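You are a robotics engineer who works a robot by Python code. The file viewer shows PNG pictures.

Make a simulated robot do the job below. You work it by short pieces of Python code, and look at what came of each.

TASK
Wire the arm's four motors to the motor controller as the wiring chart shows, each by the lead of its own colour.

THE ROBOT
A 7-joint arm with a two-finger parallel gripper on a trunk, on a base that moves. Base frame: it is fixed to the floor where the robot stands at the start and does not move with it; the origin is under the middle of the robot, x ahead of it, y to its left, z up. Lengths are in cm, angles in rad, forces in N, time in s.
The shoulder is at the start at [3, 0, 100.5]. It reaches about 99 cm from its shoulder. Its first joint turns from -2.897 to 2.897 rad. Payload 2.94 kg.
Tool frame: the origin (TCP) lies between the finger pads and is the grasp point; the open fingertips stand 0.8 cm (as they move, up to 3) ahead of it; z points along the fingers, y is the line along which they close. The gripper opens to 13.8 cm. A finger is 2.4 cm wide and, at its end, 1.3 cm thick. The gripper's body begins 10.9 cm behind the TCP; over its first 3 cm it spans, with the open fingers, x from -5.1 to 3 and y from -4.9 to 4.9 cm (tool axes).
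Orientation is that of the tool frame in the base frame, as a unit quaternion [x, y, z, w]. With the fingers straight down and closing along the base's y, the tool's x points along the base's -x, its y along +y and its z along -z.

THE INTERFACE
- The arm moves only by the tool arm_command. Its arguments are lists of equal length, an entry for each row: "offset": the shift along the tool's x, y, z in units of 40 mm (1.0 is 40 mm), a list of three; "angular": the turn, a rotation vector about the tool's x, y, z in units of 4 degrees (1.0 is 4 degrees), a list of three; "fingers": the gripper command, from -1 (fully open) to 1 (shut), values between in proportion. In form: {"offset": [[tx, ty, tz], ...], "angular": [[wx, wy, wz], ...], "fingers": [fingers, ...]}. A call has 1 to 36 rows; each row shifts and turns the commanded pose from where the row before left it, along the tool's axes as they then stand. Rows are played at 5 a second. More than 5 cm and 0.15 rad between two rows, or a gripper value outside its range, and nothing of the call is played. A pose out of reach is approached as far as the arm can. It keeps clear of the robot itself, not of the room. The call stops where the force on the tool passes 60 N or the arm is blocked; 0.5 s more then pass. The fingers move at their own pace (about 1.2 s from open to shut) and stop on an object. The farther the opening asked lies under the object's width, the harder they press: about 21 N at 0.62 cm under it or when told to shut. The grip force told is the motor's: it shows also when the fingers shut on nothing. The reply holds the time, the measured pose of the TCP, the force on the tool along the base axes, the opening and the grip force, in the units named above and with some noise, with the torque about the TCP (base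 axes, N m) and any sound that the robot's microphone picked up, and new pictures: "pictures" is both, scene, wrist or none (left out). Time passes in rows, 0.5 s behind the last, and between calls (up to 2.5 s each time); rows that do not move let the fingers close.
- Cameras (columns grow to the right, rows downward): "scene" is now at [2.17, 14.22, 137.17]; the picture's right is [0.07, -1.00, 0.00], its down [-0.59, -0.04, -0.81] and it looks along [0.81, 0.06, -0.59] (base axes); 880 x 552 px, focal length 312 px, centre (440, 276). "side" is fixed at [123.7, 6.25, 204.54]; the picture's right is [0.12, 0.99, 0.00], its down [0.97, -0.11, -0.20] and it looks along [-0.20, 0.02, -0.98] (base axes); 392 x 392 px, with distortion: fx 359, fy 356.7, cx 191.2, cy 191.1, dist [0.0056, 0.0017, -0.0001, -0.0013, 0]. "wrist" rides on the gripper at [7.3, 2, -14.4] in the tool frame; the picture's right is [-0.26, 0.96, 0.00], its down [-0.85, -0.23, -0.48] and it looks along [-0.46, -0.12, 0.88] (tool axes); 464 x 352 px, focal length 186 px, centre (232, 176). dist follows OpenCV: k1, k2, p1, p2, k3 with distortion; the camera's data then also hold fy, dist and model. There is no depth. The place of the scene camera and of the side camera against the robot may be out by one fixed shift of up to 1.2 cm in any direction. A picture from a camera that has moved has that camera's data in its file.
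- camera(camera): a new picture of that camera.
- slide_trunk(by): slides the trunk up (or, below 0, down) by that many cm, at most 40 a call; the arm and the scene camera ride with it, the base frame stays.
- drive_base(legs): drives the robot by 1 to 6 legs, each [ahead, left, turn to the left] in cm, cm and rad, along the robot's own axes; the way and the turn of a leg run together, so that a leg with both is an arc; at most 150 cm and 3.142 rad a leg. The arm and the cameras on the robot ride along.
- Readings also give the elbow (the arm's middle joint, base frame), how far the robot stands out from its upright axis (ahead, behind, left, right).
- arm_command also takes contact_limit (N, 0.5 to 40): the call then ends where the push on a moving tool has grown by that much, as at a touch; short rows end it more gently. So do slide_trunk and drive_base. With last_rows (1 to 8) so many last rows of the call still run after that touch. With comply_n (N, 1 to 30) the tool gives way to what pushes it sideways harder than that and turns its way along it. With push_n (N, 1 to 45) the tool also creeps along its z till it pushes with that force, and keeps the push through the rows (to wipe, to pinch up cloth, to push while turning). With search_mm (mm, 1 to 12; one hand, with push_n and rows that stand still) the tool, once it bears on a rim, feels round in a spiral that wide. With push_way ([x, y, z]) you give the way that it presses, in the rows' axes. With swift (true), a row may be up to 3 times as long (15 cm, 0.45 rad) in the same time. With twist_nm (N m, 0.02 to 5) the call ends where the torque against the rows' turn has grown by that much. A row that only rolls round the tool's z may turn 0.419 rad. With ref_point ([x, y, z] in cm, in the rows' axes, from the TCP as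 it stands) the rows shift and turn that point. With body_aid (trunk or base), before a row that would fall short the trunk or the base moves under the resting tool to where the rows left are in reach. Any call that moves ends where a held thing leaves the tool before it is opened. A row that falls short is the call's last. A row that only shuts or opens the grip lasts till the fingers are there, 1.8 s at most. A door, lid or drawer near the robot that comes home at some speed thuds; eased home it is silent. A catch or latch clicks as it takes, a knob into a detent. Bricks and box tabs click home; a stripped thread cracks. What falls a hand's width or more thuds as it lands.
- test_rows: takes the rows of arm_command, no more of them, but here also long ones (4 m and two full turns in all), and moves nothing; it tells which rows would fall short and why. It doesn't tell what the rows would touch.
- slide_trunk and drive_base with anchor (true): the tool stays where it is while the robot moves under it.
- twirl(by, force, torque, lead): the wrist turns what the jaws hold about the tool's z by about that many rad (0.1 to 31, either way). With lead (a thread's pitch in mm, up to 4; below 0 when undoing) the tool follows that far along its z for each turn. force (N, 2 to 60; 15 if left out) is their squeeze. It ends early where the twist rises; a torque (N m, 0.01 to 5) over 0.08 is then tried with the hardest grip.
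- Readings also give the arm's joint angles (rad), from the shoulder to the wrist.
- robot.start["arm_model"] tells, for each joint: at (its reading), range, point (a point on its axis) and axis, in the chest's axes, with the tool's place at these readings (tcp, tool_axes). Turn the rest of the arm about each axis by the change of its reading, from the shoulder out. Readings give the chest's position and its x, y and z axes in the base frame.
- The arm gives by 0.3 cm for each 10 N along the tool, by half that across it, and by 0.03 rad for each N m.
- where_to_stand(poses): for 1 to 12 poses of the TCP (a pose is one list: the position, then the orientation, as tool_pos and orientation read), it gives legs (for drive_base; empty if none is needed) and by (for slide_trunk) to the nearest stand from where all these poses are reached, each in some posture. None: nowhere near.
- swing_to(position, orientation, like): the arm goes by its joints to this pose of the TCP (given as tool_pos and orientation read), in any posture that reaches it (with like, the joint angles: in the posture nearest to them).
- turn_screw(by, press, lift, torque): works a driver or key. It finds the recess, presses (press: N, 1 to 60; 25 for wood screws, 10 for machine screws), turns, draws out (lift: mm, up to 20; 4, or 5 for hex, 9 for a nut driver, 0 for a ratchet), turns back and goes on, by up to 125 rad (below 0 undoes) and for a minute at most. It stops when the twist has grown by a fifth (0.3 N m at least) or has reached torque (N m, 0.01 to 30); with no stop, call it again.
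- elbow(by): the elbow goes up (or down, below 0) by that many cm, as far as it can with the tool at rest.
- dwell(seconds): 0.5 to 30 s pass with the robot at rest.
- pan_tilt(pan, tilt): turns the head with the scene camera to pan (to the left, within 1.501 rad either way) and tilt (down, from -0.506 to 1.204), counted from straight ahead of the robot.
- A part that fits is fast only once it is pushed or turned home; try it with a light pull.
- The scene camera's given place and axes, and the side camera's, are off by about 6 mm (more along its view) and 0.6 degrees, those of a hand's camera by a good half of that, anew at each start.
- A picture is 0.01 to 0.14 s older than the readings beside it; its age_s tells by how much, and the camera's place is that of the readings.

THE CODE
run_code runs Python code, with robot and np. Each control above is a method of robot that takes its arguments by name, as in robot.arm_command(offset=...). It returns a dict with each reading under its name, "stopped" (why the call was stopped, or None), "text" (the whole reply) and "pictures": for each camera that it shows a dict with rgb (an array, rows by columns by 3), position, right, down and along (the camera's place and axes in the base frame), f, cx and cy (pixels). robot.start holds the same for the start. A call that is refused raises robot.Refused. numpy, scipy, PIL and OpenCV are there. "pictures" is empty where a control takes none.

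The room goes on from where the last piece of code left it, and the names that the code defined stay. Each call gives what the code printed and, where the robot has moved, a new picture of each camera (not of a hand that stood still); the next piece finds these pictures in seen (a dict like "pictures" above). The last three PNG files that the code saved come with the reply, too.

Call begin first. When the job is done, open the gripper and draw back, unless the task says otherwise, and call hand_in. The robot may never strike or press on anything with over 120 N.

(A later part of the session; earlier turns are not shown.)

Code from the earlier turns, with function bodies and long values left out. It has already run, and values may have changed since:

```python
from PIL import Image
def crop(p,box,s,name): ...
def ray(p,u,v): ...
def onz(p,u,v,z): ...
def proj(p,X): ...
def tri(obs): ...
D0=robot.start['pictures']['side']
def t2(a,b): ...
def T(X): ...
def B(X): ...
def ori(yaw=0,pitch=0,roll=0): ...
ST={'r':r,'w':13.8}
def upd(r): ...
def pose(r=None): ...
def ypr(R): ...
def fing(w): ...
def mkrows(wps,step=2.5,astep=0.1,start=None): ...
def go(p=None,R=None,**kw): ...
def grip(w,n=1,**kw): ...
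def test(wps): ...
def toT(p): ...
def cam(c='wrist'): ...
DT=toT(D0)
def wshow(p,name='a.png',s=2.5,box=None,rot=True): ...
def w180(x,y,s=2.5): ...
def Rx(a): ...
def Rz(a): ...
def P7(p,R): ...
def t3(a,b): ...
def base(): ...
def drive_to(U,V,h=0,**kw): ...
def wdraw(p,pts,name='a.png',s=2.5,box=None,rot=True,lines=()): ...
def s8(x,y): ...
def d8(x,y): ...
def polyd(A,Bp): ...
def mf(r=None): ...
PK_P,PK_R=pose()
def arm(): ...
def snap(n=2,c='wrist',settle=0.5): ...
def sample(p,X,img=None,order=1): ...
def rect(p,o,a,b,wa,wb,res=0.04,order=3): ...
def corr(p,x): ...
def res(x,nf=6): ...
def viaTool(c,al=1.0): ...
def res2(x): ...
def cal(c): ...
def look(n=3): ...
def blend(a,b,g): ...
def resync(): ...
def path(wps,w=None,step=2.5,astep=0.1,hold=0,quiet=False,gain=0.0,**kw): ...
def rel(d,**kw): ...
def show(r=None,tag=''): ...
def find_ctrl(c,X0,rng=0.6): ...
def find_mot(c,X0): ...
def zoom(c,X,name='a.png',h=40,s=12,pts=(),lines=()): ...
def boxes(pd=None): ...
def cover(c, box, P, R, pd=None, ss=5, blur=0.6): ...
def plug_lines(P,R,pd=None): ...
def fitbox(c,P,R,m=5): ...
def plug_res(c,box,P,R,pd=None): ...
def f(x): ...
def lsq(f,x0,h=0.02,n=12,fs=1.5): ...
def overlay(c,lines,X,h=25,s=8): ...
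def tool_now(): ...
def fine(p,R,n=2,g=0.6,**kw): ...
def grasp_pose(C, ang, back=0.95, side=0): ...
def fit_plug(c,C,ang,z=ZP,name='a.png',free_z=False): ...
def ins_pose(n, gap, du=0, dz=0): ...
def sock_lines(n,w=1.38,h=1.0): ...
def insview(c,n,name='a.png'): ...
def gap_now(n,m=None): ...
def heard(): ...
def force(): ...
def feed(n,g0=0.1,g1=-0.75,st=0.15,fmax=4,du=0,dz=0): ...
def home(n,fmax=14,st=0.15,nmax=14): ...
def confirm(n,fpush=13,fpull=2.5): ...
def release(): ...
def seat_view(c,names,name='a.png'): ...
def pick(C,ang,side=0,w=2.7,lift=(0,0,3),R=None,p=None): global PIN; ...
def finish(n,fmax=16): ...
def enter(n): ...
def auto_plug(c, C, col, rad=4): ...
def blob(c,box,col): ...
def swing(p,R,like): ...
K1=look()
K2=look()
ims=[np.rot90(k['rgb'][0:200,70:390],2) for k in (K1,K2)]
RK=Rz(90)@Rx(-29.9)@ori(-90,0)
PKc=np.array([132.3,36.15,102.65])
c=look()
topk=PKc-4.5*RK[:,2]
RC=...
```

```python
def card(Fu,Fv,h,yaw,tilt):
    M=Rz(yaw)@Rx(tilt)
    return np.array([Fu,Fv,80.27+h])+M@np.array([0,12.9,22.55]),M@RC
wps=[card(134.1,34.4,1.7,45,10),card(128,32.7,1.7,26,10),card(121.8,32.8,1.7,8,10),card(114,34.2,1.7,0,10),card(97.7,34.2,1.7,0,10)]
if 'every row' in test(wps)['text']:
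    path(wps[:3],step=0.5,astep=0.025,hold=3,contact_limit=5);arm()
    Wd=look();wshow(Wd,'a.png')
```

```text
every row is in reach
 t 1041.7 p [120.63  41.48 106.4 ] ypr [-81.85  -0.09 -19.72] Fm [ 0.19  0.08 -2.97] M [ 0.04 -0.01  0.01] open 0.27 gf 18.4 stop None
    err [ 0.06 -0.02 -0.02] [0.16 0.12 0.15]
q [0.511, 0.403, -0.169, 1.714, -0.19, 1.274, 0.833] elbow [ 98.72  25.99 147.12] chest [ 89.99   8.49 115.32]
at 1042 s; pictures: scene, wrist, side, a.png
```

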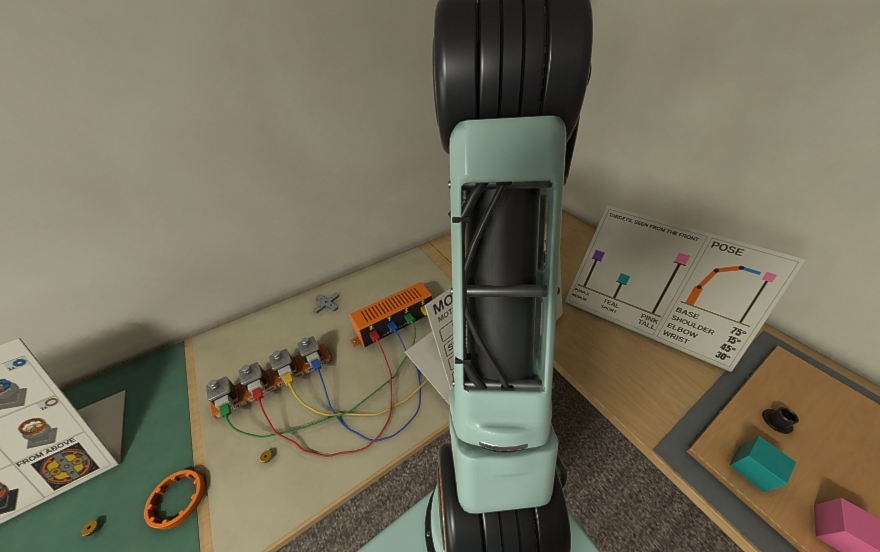

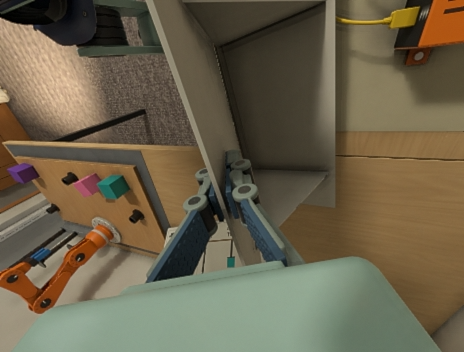

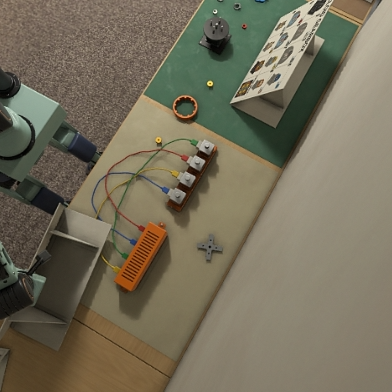

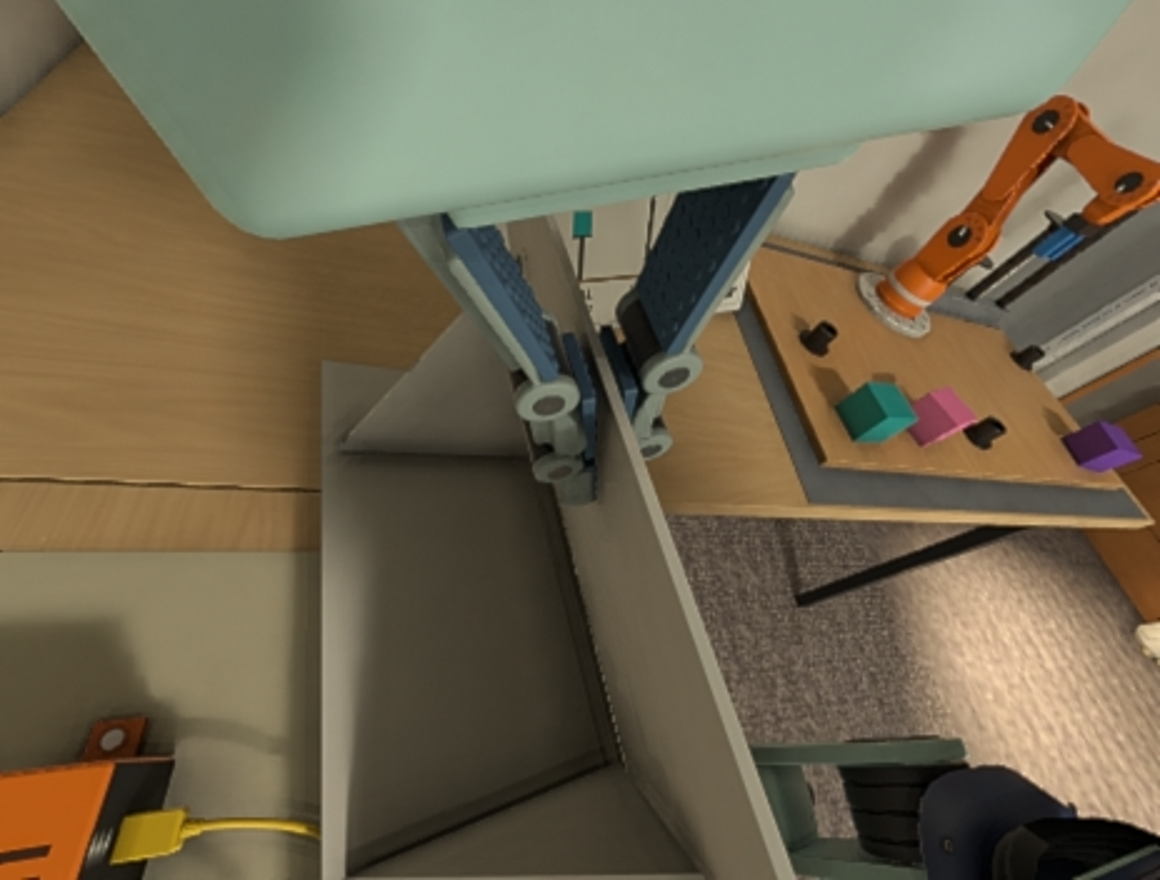

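```python
print(pose())
for w in wps: print(np.round(w[0],1))
r=path(wps[3:],step=0.5,astep=0.025,hold=3,contact_limit=5)
print(pose()); print(force())
```

```text
(array([120.63,  41.48, 106.4 ]), array([[-0.99, -0.13,  0.05],
       [-0.14,  0.93, -0.33],
       [ 0.  , -0.34, -0.94]]))
[127.9  40.6 106.4]
[124.1  40.6 106.4]
[120.6  41.5 106.4]
[114.   43.  106.4]
[ 97.7  43.  106.4]
 t 1052.9 p [ 97.81  43.04 106.4 ] ypr [-89.94   0.02 -19.85] Fm [-0.57  0.4  -1.94] M [0.03 0.02 0.  ] open 0.27 gf 18.1 stop None
    err [ 0.11  0.06 -0.02] [ 0.05 -0.02  0.06]
(array([ 97.81,  43.04, 106.4 ]), array([[-1.  , -0.  ,  0.  ],
       [-0.  ,  0.94, -0.34],
       [-0.  , -0.34, -0.94]]))
[-0.57  0.4  -1.94]
at 1053 s; pictures: scene, wrist, side
```

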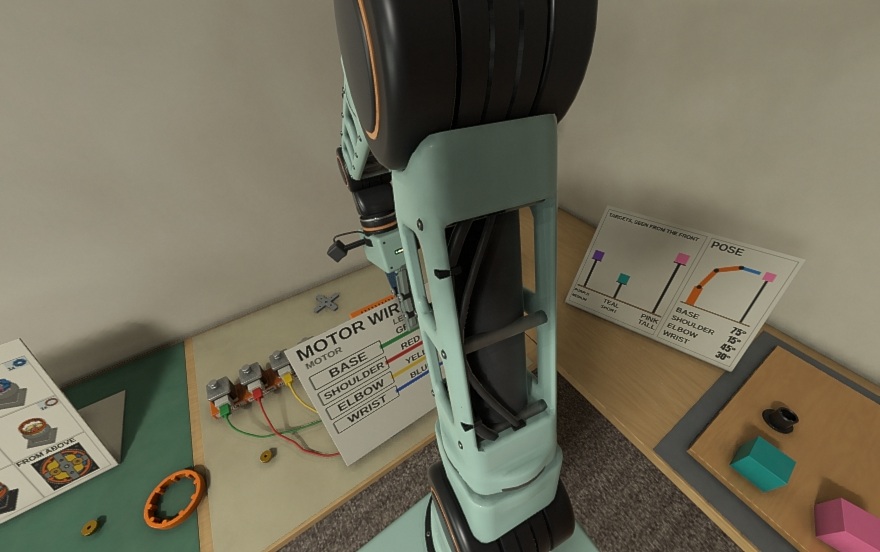

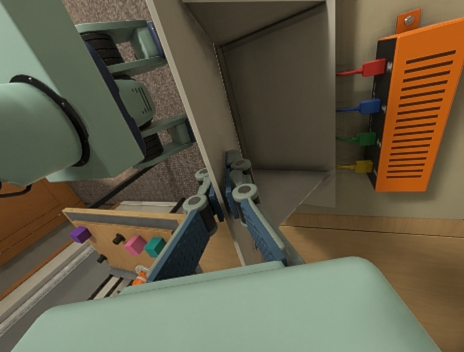

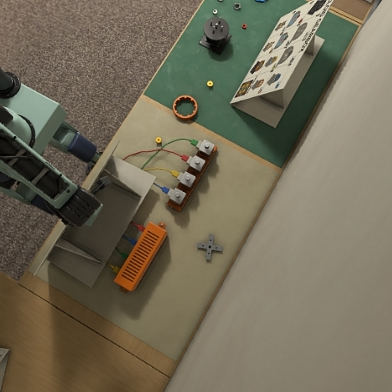

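```python
print(force())
for h in (1.2,0.8,0.5):
    p,R=card(97.7,34.2,h,0,10)
    go(p,R,step=0.15,hold=4,contact_limit=4)
c=cam('side'); crop(c,(20,110,230,320),4,'s1.png')
```

```text
[-0.57  0.4  -1.94]
 t 1054.7 p [ 97.81  42.98 105.94] ypr [-89.94   0.02 -19.85] Fm [-0.17  0.03 -2.89] M [ 0.05 -0.01  0.02] open 0.27 gf 18.5 stop None
    err [ 0.11 -0.01  0.02] [ 0.05 -0.02  0.06]
 t 1056.3 p [ 97.89  43.08 105.52] ypr [-89.94   0.02 -19.85] Fm [ 0.15  0.28 -2.69] M [0.05 0.02 0.  ] open 0.27 gf 18.4 stop None
    err [0.19 0.09 0.  ] [ 0.05 -0.02  0.06]
 t 1057.8 p [ 97.85  42.96 105.24] ypr [-89.94  -0.01 -19.74] Fm [-0.12 -0.29 -2.59] M [0.06 0.04 0.  ] open 0.27 gf 18.3 stop None
    err [ 0.15 -0.03  0.02] [0.16 0.01 0.06]
at 1058 s; pictures: scene, wrist, side, s1.png
```

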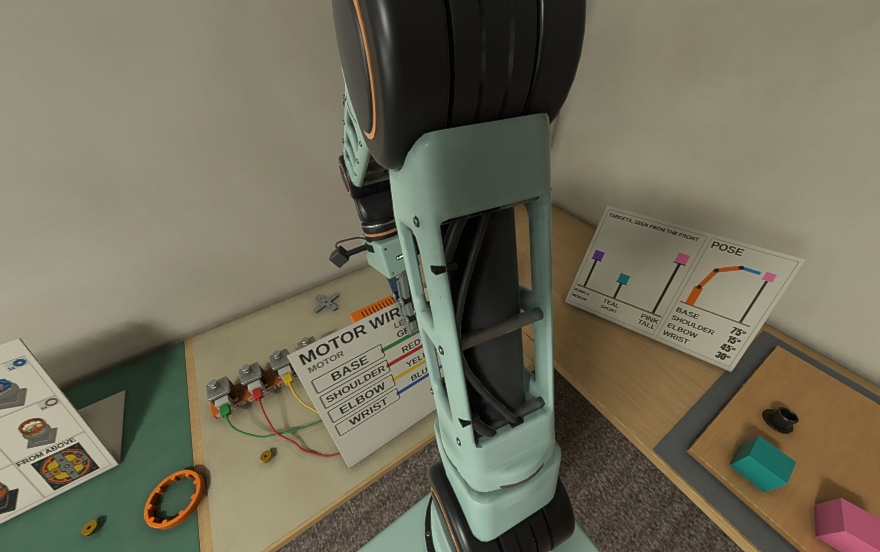

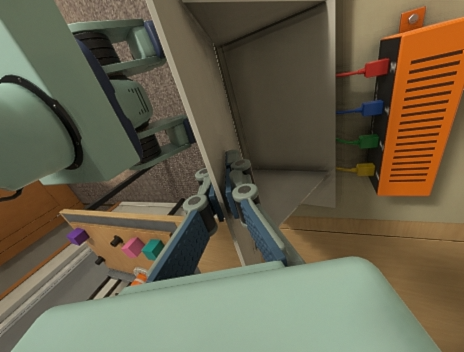

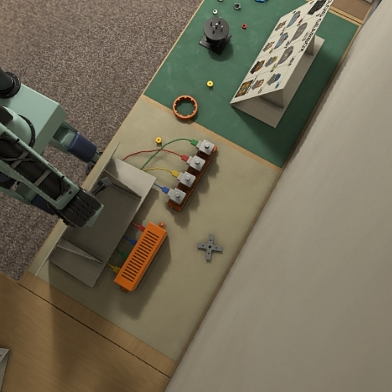

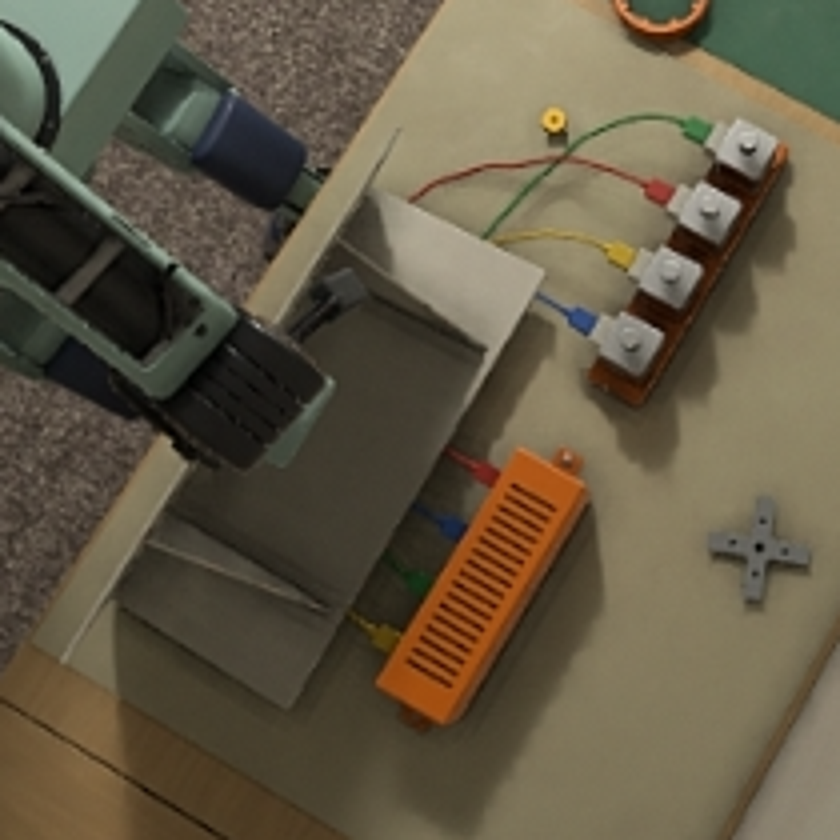

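```python
for h,t in ((0.4,8),(0.4,6.5),(0.4,5)):
    p,R=card(97.7,34.2,h,0,t)
    go(p,R,step=0.15,astep=0.008,hold=6,contact_limit=4)
    print(heard())
c=cam('side'); crop(c,(20,110,230,320),4,'s1.png')
c=look(); crop(c,(280,0,464,230),4,'w1.png')
```

```text
t 1060.5 p [ 97.81  43.72 104.96] ypr [-90.05  -0.01 -21.94] Fm [ 0.78 -0.6   0.04] M [-0.04  0.06  0.  ] open 0.27 gf 18.4 stop None
    err [ 0.11 -0.11  0.16] [-0.04  0.01 -0.05]
[]
 t 1062.9 p [ 97.75  44.51 104.69] ypr [-89.88   0.24 -23.58] Fm [ 1.23 -0.52  2.15] M [-0.05  0.01  0.04] open 0.27 gf 18.6 stop None
    err [0.05 0.05 0.15] [-0.18 -0.24  0.12]
[]
 t 1065.3 p [ 97.87  45.08 104.54] ypr [-89.92  -0.1  -24.8 ] Fm [ 1.35 -1.04  1.78] M [-0.06 -0.04  0.03] open 0.27 gf 19.0 stop None
    err [ 0.17 -0.    0.28] [0.1  0.1  0.08]
[]
at 1066 s; pictures: scene, wrist, side, s1.png, w1.png
```

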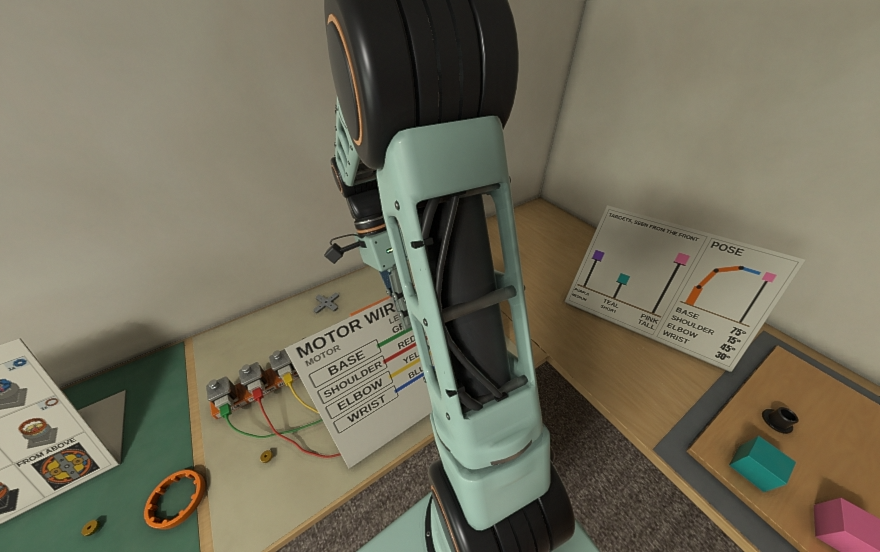

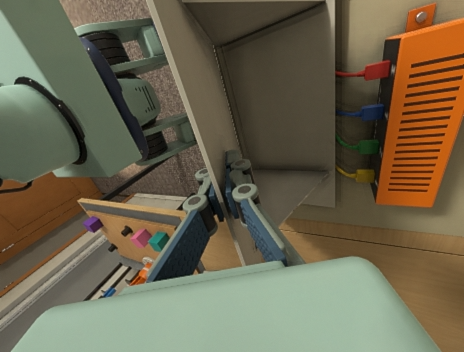

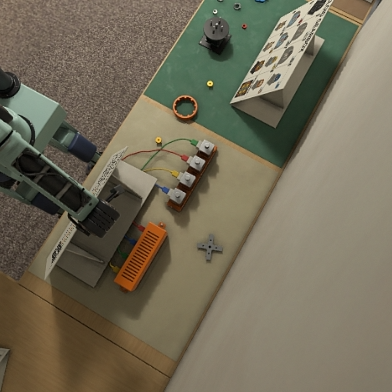

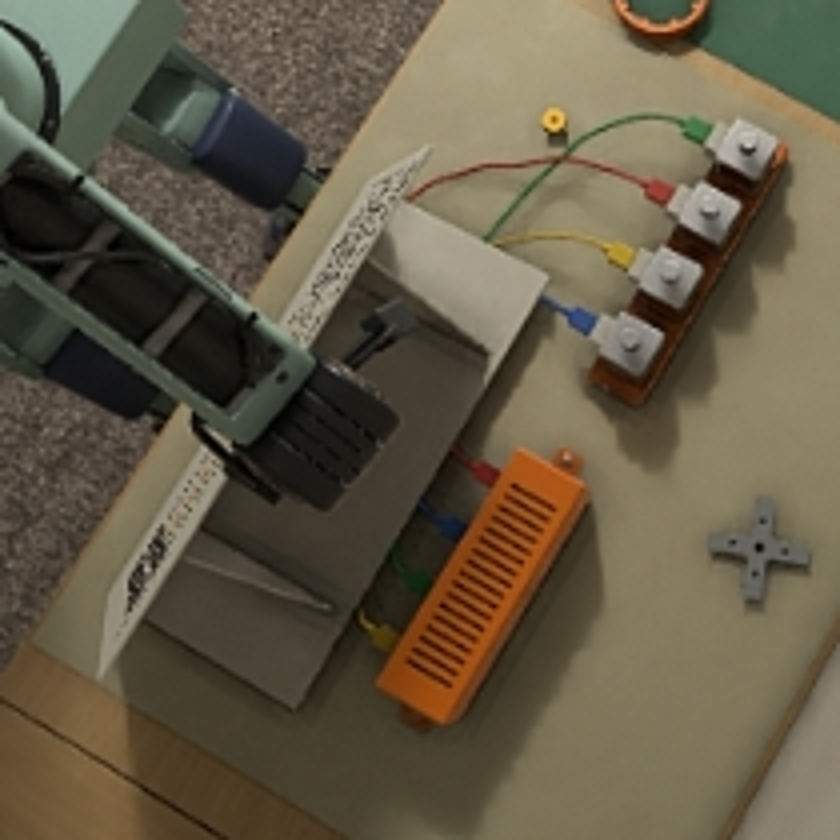

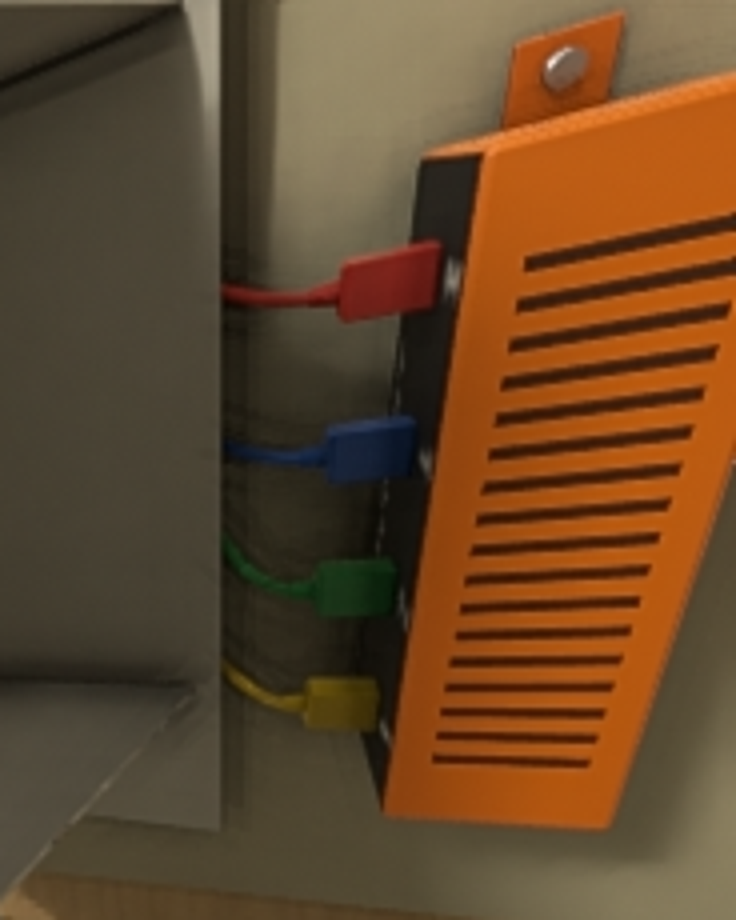

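```python
for h,t in ((0.5,8),(0.7,11),(0.9,14)):
    p,R=card(97.7,34.2,h,0,t)
    go(p,R,step=0.25,astep=0.012,hold=5)
p,R=card(97.7,36.4,0.9,0,14)
go(p,R,step=0.25,astep=0.012,hold=6,contact_limit=4)
c=look(); crop(c,(280,0,464,230),4,'w1.png')
```

```text
 t 1068.1 p [ 97.89  43.9  104.84] ypr [-90.06   0.14 -22.03] Fm [ 0.29 -0.81 -1.86] M [-0.02 -0.06 -0.04] open 0.27 gf 18.1 stop None
    err [ 0.19  0.06 -0.06] [-0.13 -0.14 -0.06]
 t 1070.4 p [ 97.9   42.67 105.47] ypr [-90.1    0.13 -18.96] Fm [-0.26 -0.18 -2.74] M [ 0.04  0.01 -0.04] open 0.27 gf 18.3 stop None
    err [ 0.2   0.11 -0.1 ] [-0.06 -0.13 -0.1 ]
 t 1072.7 p [ 97.91  41.3  106.2 ] ypr [-90.1    0.22 -16.26] Fm [-0.05  0.12 -2.49] M [ 0.03 -0.03  0.01] open 0.27 gf 18.7 stop None
    err [0.21 0.03 0.03] [-0.36 -0.22 -0.1 ]
 t 1075.9 p [ 97.81  43.61 106.08] ypr [-89.97   0.1  -15.56] Fm [-0.1  -0.05 -2.79] M [ 0.01 -0.01  0.02] open 0.27 gf 18.1 stop None
    err [ 0.11  0.15 -0.09] [ 0.34 -0.1   0.03]
at 1076 s; pictures: scene, wrist, side, w1.png
```

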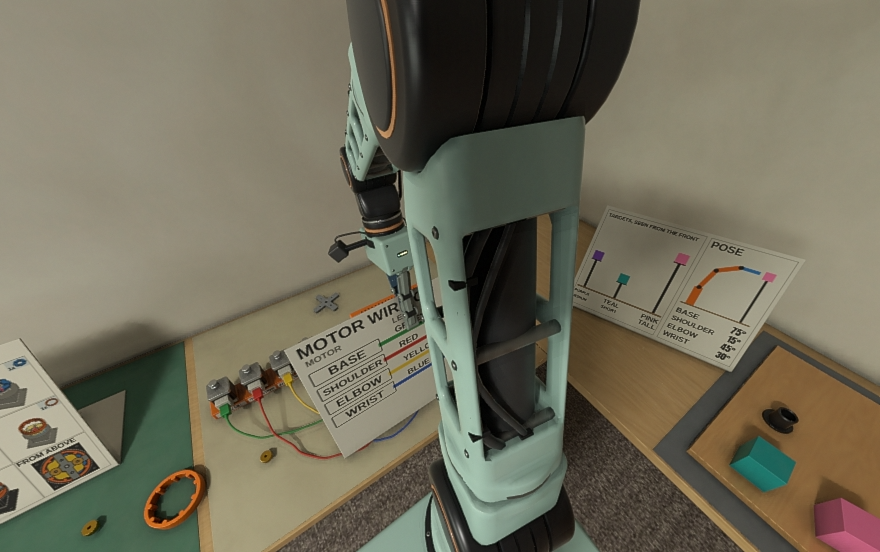

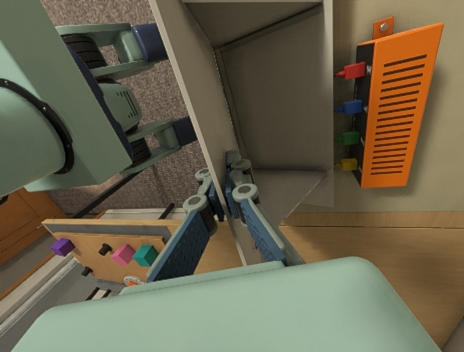

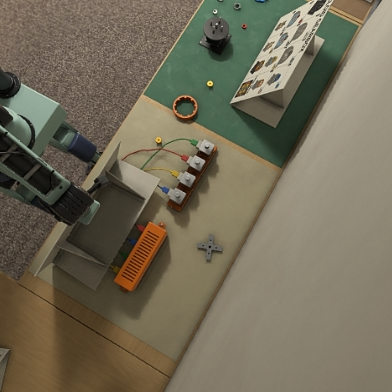

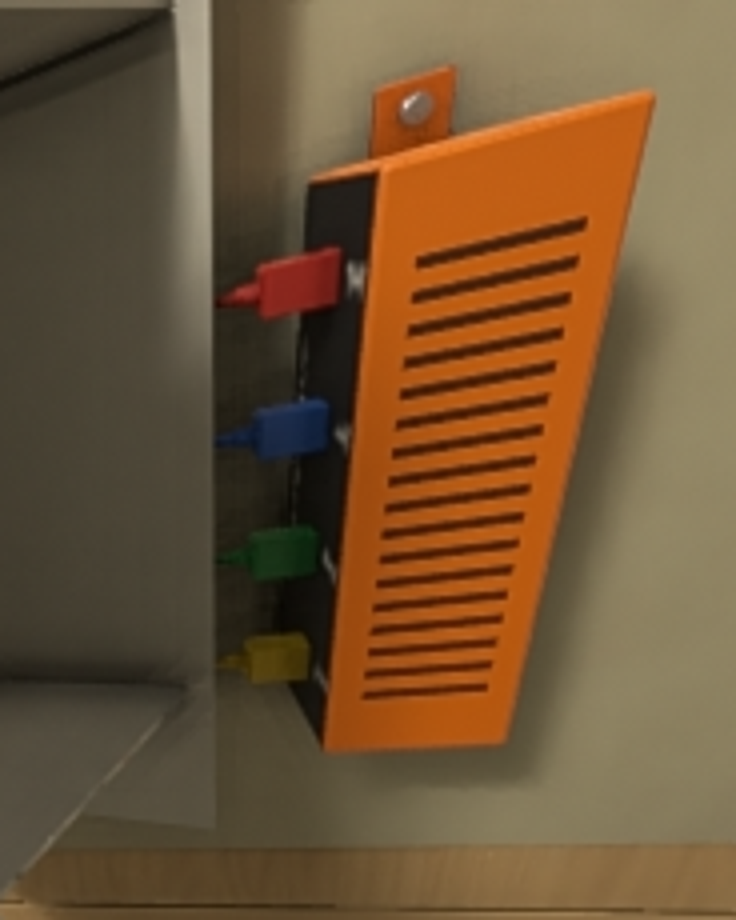

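```python
import re
def wrench(sec=1.5):
    Fs=[];Ms=[]
    for i in range(3):
        r=upd(robot.dwell(seconds=0.6)); Fs.append(force()); Ms.append(T(r['torque']) if 'torque' in r else np.zeros(3))
    return np.mean(Fs,0),np.mean(Ms,0)
print([k for k in ST['r']])
def probe(Fv,h,t,Fu=97.7):
    p,R=card(Fu,Fv,h,0,t)
    go(p,R,step=0.15,astep=0.008,hold=3,contact_limit=4,quiet=True)
    F,M=wrench(); q,_=pose()
    d=(q-np.array([Fu,Fv,80.27+h]))/100
    tau=M+np.cross(d,F)
    print('Fv',Fv,'h',h,'t',t,'F',F.round(2),'M',M.round(3),'tauF',tau.round(3),'err',(q-p).round(2),heard())
    return F,tau
for h,t in ((0.9,14),(0.6,13),(0.5,12),(0.4,11)):
    F,tau=probe(36.4,h,t)
    if F[2]>1.5: break
c=look(); crop(c,(280,0,464,230),4,'w1.png')
```

```text
['stopped', 'text', 't', 'tool_pos', 'orientation', 'force', 'mean force', 'torque', 'opening', 'grasp_force', 'joint angles', 'elbow', 'trunk travel left (down, up)', 'robot x, y, heading', 'stands out', 'chest position', 'chest axes', 'head pan, tilt', 'pictures']
Fv 36.4 h 0.9 t 14 F [ 0.02  0.03 -2.84] M [ 0.02 -0.   -0.  ] tauF [-0.2   0.01 -0.01] err [ 0.11  0.15 -0.09] []
Fv 36.4 h 0.6 t 13 F [-0.04  0.02 -2.78] M [-0.01  0.02 -0.  ] tauF [-0.22  0.02  0.  ] err [0.19 0.08 0.02] []
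Fv 36.4 h 0.5 t 12 F [ 0.86 -0.16  0.11] M [ 0.01  0.06 -0.01] tauF [ 0.05  0.27 -0.08] err [0.19 0.08 0.14] []
 t 1087.8 p [ 97.8   44.73 105.38] ypr [-90.1    0.17 -19.07] Fm [ 0.71 -1.94  4.07] M [-0.01 -0.01 -0.04] open 0.27 gf 18.4 stop stopped in row 6: the force on the tool changed by as much as was asked; the commanded pose now lies on the row's line, as far along as the tool got
    err [ 0.1  -0.03  0.11] [-0.17 -0.17 -0.1 ]
Fv 36.4 h 0.4 t 11 F [-0.23 -1.75 -0.45] M [-0.03  0.   -0.  ] tauF [ 0.36 -0.06  0.01] err [ 0.12 -0.02  0.12] []
at 1090 s; pictures: scene, wrist, side, w1.png
```

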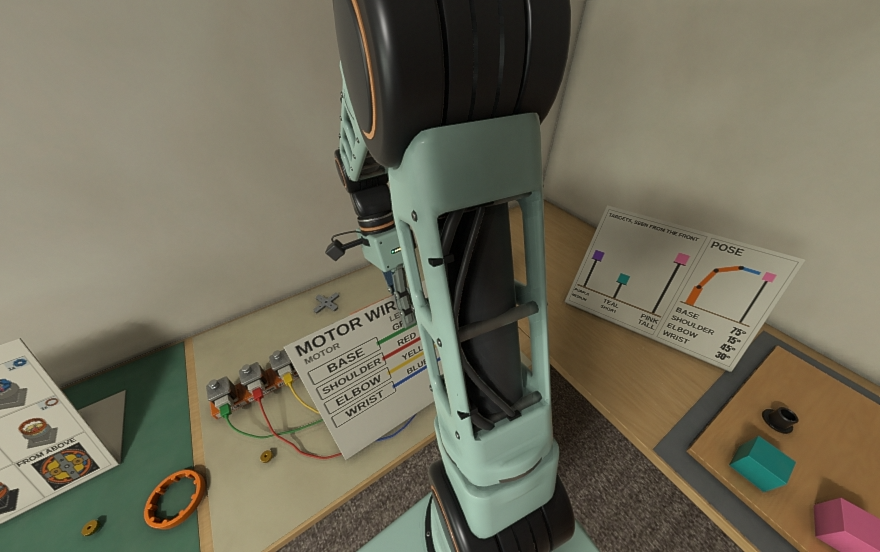

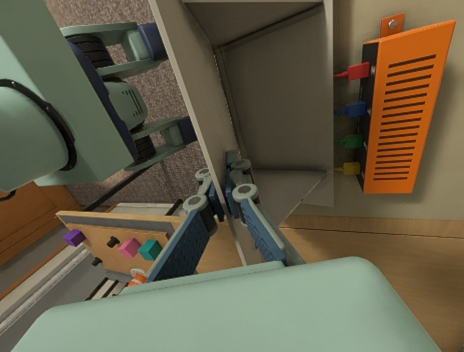

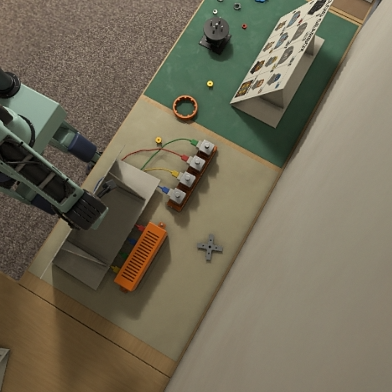

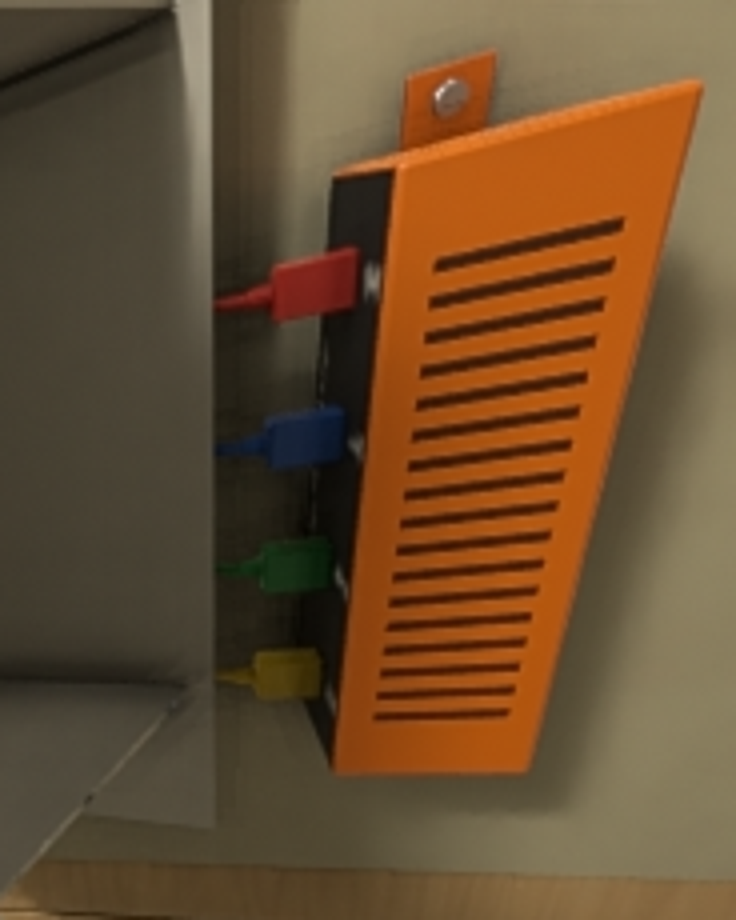

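```python
F,tau=probe(36.4,0.55,12.3)
c=cam('side'); crop(c,(20,120,200,310),5,'s1.png')
print(type(DT),type(D0))
crop(DT,(20,120,200,310),5,'s0.png')
print('orig foot BL',onz(DT,165.7,186,80.55),'BL',onz(DT,120,160.3,80.3),'BR',onz(DT,55,265,80.3),'TL',onz(DT,147.3,159.3,106.5),'TR',onz(DT,65.7,290.7,106.5))
```

```text
Fv 36.4 h 0.55 t 12.3 F [ 0.21 -0.1  -2.49] M [ 0.02  0.04 -0.  ] tauF [-0.16  0.09 -0.02] err [-0.02  0.06 -0.03] []
<class 'dict'> <class 'dict'>
orig foot BL [76.74 56.39 80.55] BL [76.52 37.24 80.3 ] BR [118.86  37.6   80.3 ] TL [ 76.66  52.39 106.5 ] TR [118.3   52.25 106.5 ]
at 1094 s; pictures: scene, wrist, side, s1.png, s0.png
```

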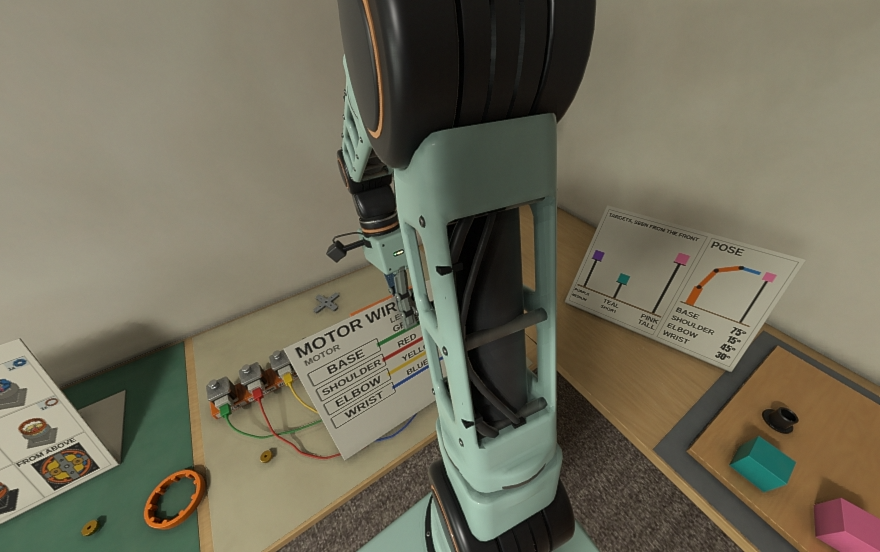

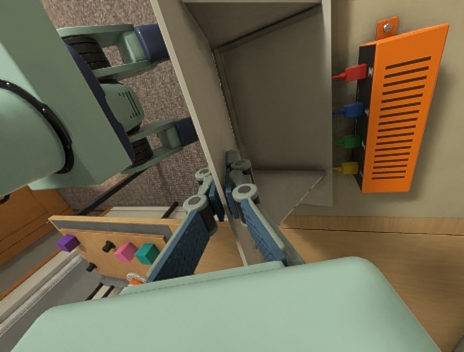

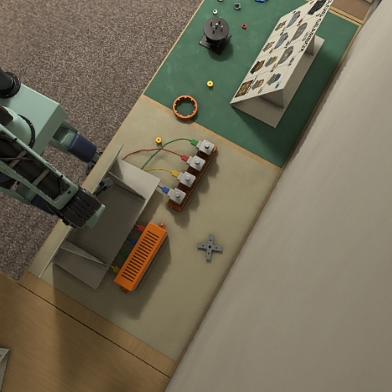

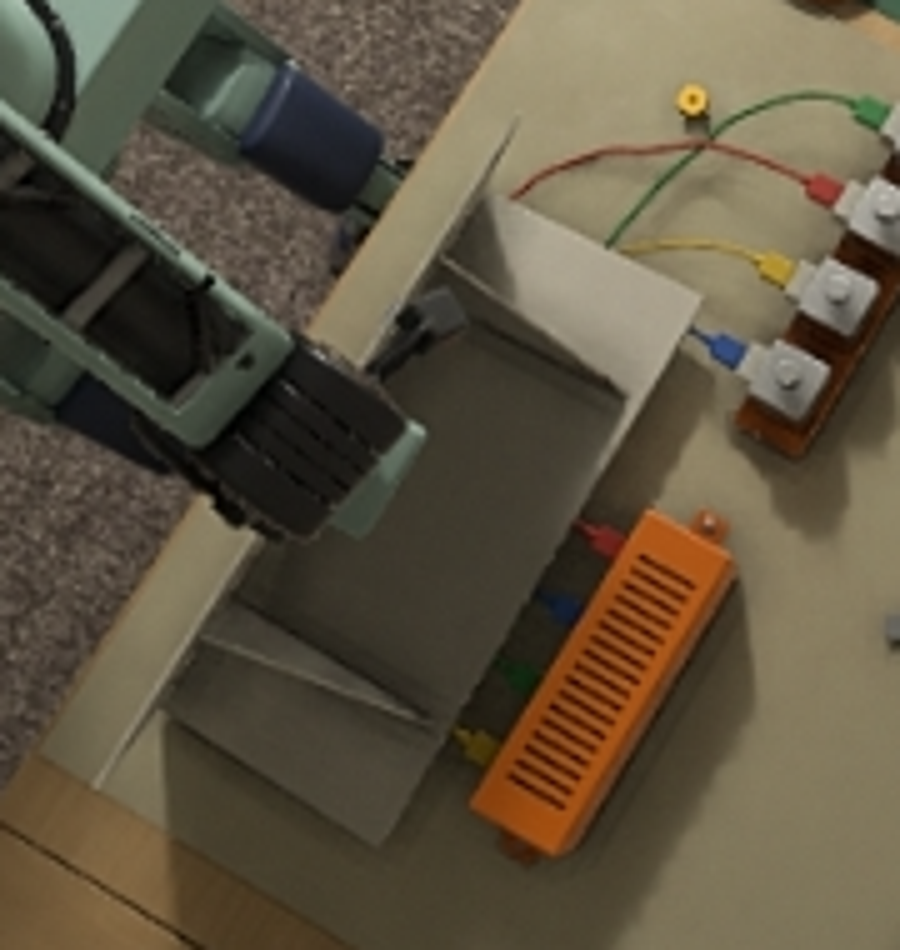

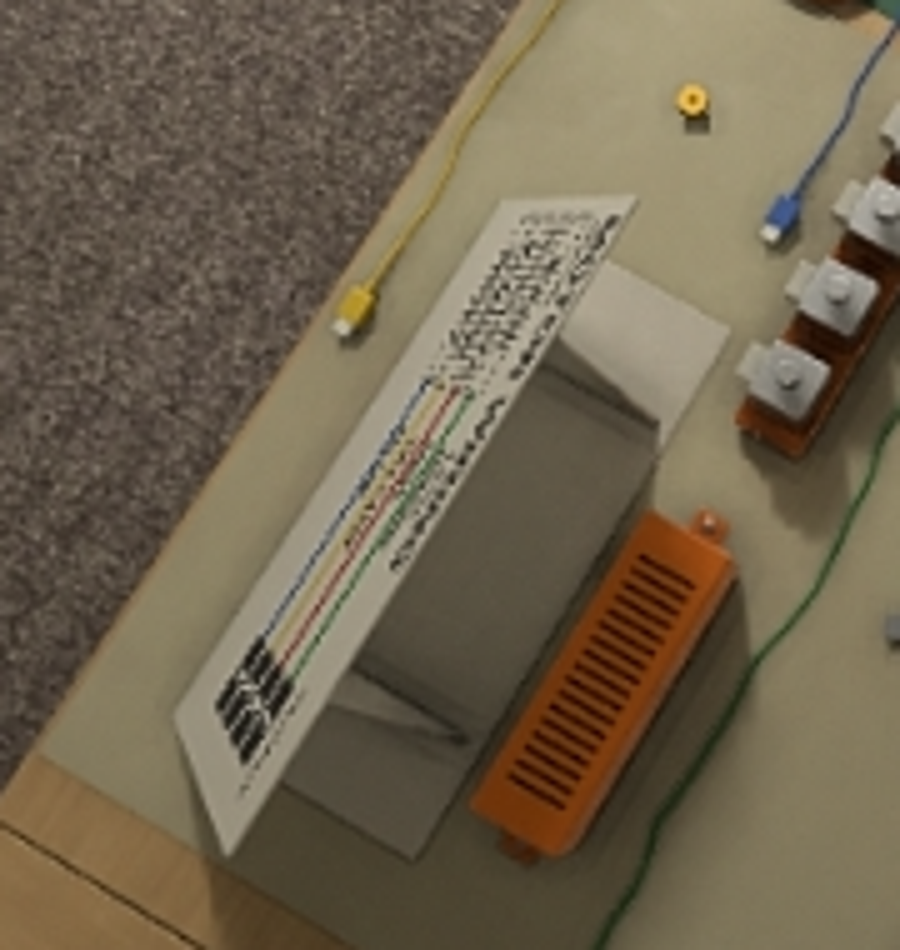

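```python
from scipy.optimize import least_squares
from scipy.spatial.transform import Rotation as Rot
MP={'TL':(-21,15,26),'TR':(21,15,26),'BL':(-21,0,0.1),'BR':(21,0,0.1),'FL':(-21,19,0.27),'FR':(21,19,0.27)}
def fitcard(c,obs,h,org=(20,120),s=5):
    def res(x):
        R=Rot.from_euler('zxy',x[2:5],degrees=True).as_matrix(); out=[]
        for k,(a,b) in obs.items():
            P=np.array([x[0],x[1],80.27+h])+R@np.array(MP[k])
            Q=onz(c,org[0]+a/s-0.5,org[1]+b/s-0.5,P[2]); out+=list((Q-P)[:2])
        return out
    r=least_squares(res,[97.7,37,0,0,0]); R=Rot.from_euler('zxy',r.x[2:5],degrees=True).as_matrix()
    print('U,V,yaw,tilt,roll',r.x.round(2),'res',np.abs(r.fun).max().round(2))
    return np.array([r.x[0],r.x[1],80.27+h]),R
P0,R0c=fitcard(DT,dict(TL=(637,195),TR=(228,857),BL=(500,200),BR=(174,720),FL=(730,327),FR=(414,858)),0)
P1,R1c=fitcard(c,dict(TL=(518,118),TR=(95,790),BR=(160,706),FL=(703,298),FR=(380,845)),0.55)
def cmpcard(P1,R1):
    for n,q in dict(front=(0,0,0),foot=(0,9.5,0),com=(0,8,8.5),board=(0,7.5,13),box=(0,9.5,13)).items():
        d=P1+R1@np.array(q)-P0-R0c@np.array(q); print(n,d.round(2),np.linalg.norm(d).round(2))
cmpcard(P1,R1c)
```

```text
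U,V,yaw,tilt,roll [97.42 37.09  0.08 -0.04  0.15] res 0.13
U,V,yaw,tilt,roll [97.15 35.88  0.22 12.24  0.69] res 0.25
front [-0.28 -1.21  0.55] 1.35
foot [-0.27 -1.42  2.57] 2.95
com [-0.2  -3.2   2.06] 3.81
board [-0.16 -4.14  1.85] 4.54
box [-0.16 -4.19  2.27] 4.77
at 1094 s; pictures: none, as the robot has not moved
```

```python
p,R=card(97.7,36.4,0.9,0,14); go(p,R,step=0.25,astep=0.012,hold=2,quiet=True)
F,tau=probe(37.7,0.9,14,Fu=97.9)
for h,t in ((0.65,13.3),(0.55,12.8),(0.5,12.4),(0.45,12.1)):
    F,tau=probe(37.7,h,t,Fu=97.9)
    if F[2]>-0.8: break
c=look(); crop(c,(280,0,464,230),4,'w1.png')
c=cam('side'); crop(c,(20,120,200,310),5,'s1.png')
```

```text
Fv 37.7 h 0.9 t 14 F [ 0.12 -0.13 -2.67] M [ 0.   -0.   -0.02] tauF [-0.15  0.03 -0.03] err [0.03 0.08 0.01] []
Fv 37.7 h 0.65 t 13.3 F [-0.11 -0.16 -2.64] M [0.03 0.01 0.  ] tauF [-0.13 -0.02  0.01] err [0.02 0.16 0.11] []
Fv 37.7 h 0.55 t 12.8 F [-0.05  0.04 -2.85] M [ 0.02  0.02 -0.02] tauF [-0.21  0.01 -0.02] err [ 0.13 -0.    0.13] []
Fv 37.7 h 0.5 t 12.4 F [ 0.4  -1.56 -0.55] M [-0.03 -0.07 -0.04] tauF [ 0.32  0.03 -0.07] err [-0.06  0.08 -0.01] []
at 1109 s; pictures: scene, wrist, side, w1.png, s1.png
```

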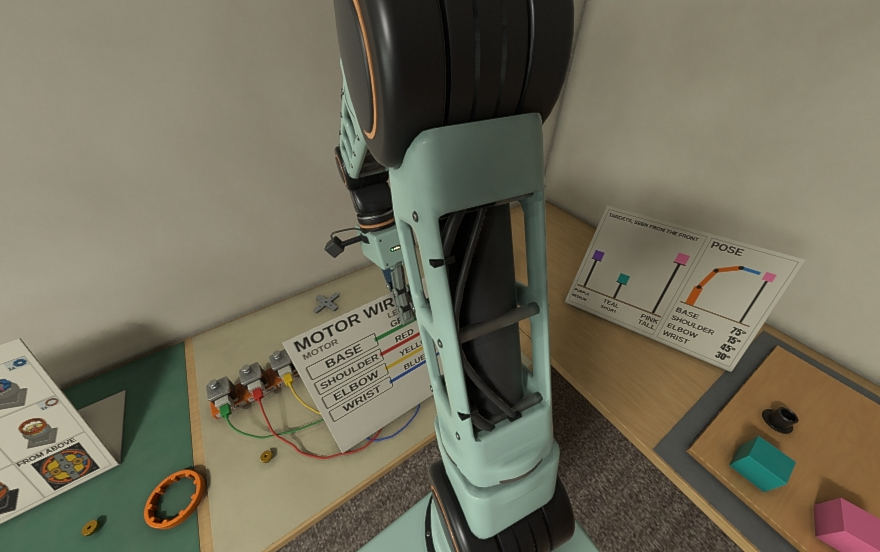

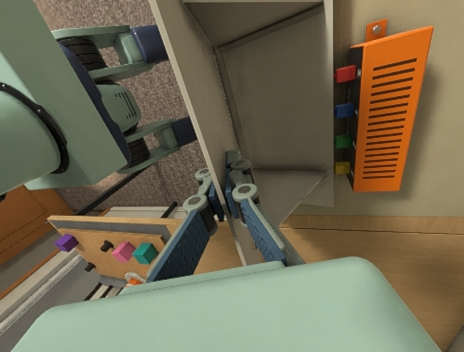

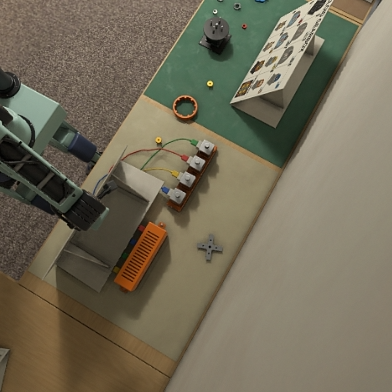

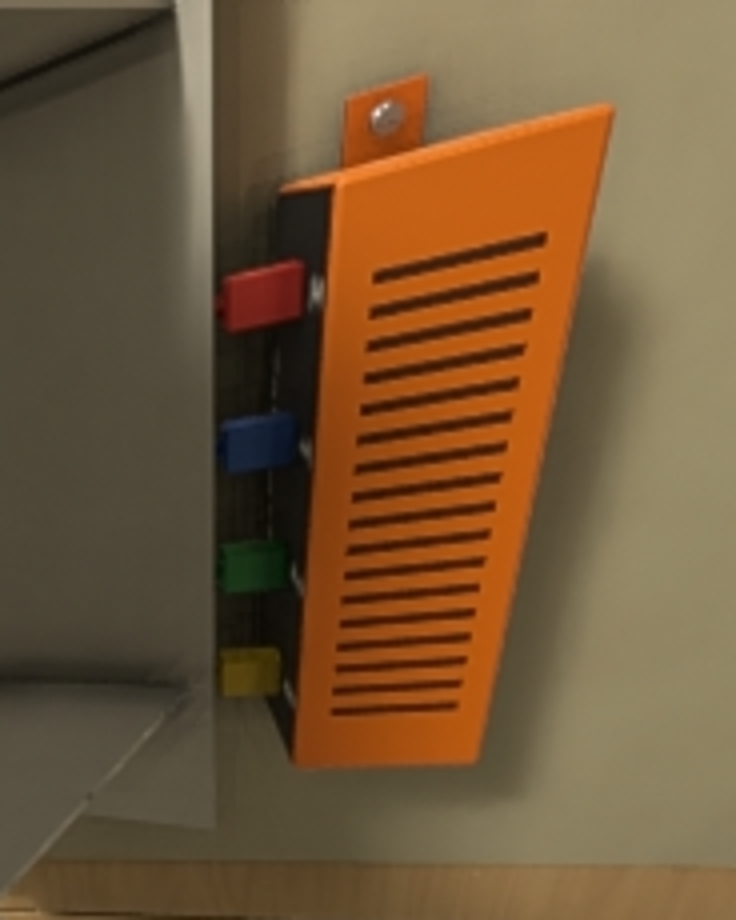

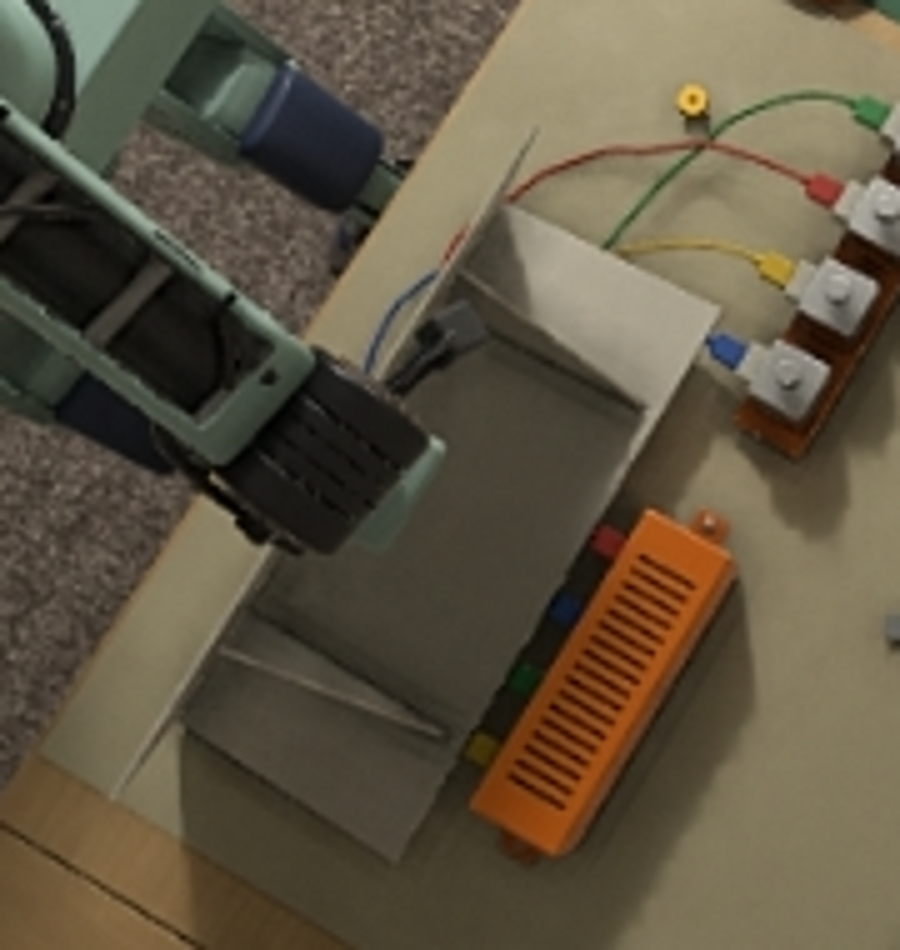

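```python
for h,t in ((0.4,12.85),(0.3,13.15),(0.2,13.45),(0.1,13.75)):
    F,tau=probe(37.7,h,t,Fu=97.9)
    if F[2]>-0.4: break
```

```text
Fv 37.7 h 0.4 t 12.85 F [ 0.31 -0.38 -1.85] M [0.   0.06 0.  ] tauF [-0.04  0.13 -0.02] err [-0.03  0.09 -0.06] []
Fv 37.7 h 0.3 t 13.15 F [ 0.11  0.2  -1.41] M [ 0.03  0.05 -0.01] tauF [-0.12  0.08 -0.02] err [-0.01 -0.04  0.19] []
Fv 37.7 h 0.2 t 13.45 F [1.67 0.9  0.83] M [-0.    0.1  -0.02] tauF [-0.16  0.52 -0.14] err [-0.04  0.19  0.12] []
at 1118 s; pictures: scene, wrist, side
```

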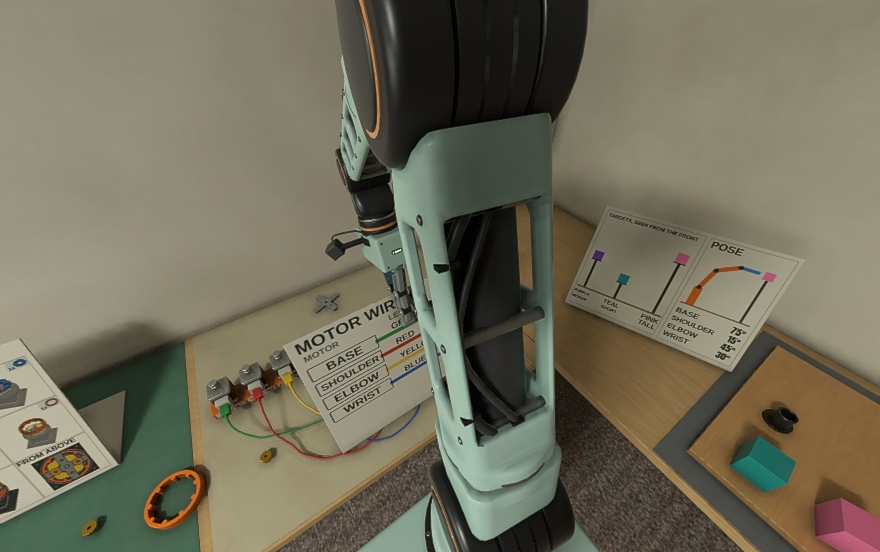

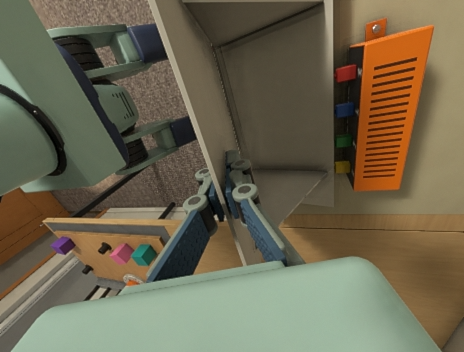

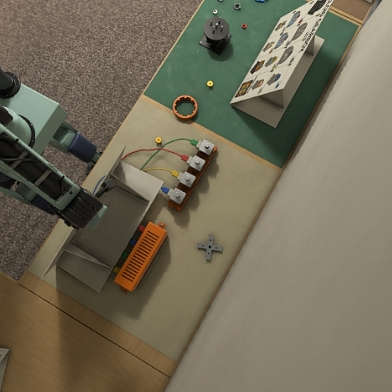

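```python
F,tau=probe(37.7,0.25,13.15,Fu=97.9)
grip(1.2,n=5); print(heard(), wrench())
grip(3.0,n=5); print(heard(), wrench())
c=look(); wshow(c,'w1.png')
c=cam('side'); crop(c,(20,120,200,310),5,'s1.png')
```

```text
Fv 37.7 h 0.25 t 13.15 F [-0.06 -0.14 -1.74] M [ 0.    0.02 -0.02] tauF [-0.1   0.   -0.01] err [-0.02  0.07  0.06] []
 t 1122.3 p [ 97.88  45.2  105.47] ypr [-90.01   0.06 -16.91] Fm [-0.21  0.07 -0.22] M [ 0.03  0.01 -0.01] open 1.2 gf 0.0 stop None
[] (array([-0.07, -0.13, -0.12]), array([-0.  ,  0.01,  0.01]))
 t 1125.5 p [ 97.88  45.2  105.47] ypr [-90.16   0.04 -16.81] Fm [-0.04  0.12 -0.19] M [ 0.01  0.04 -0.01] open 3.0 gf 0.0 stop None
[] (array([ 0.11,  0.02, -0.14]), array([ 0.01, -0.03,  0.  ]))
at 1128 s; pictures: scene, wrist, side, w1.png, s1.png
```

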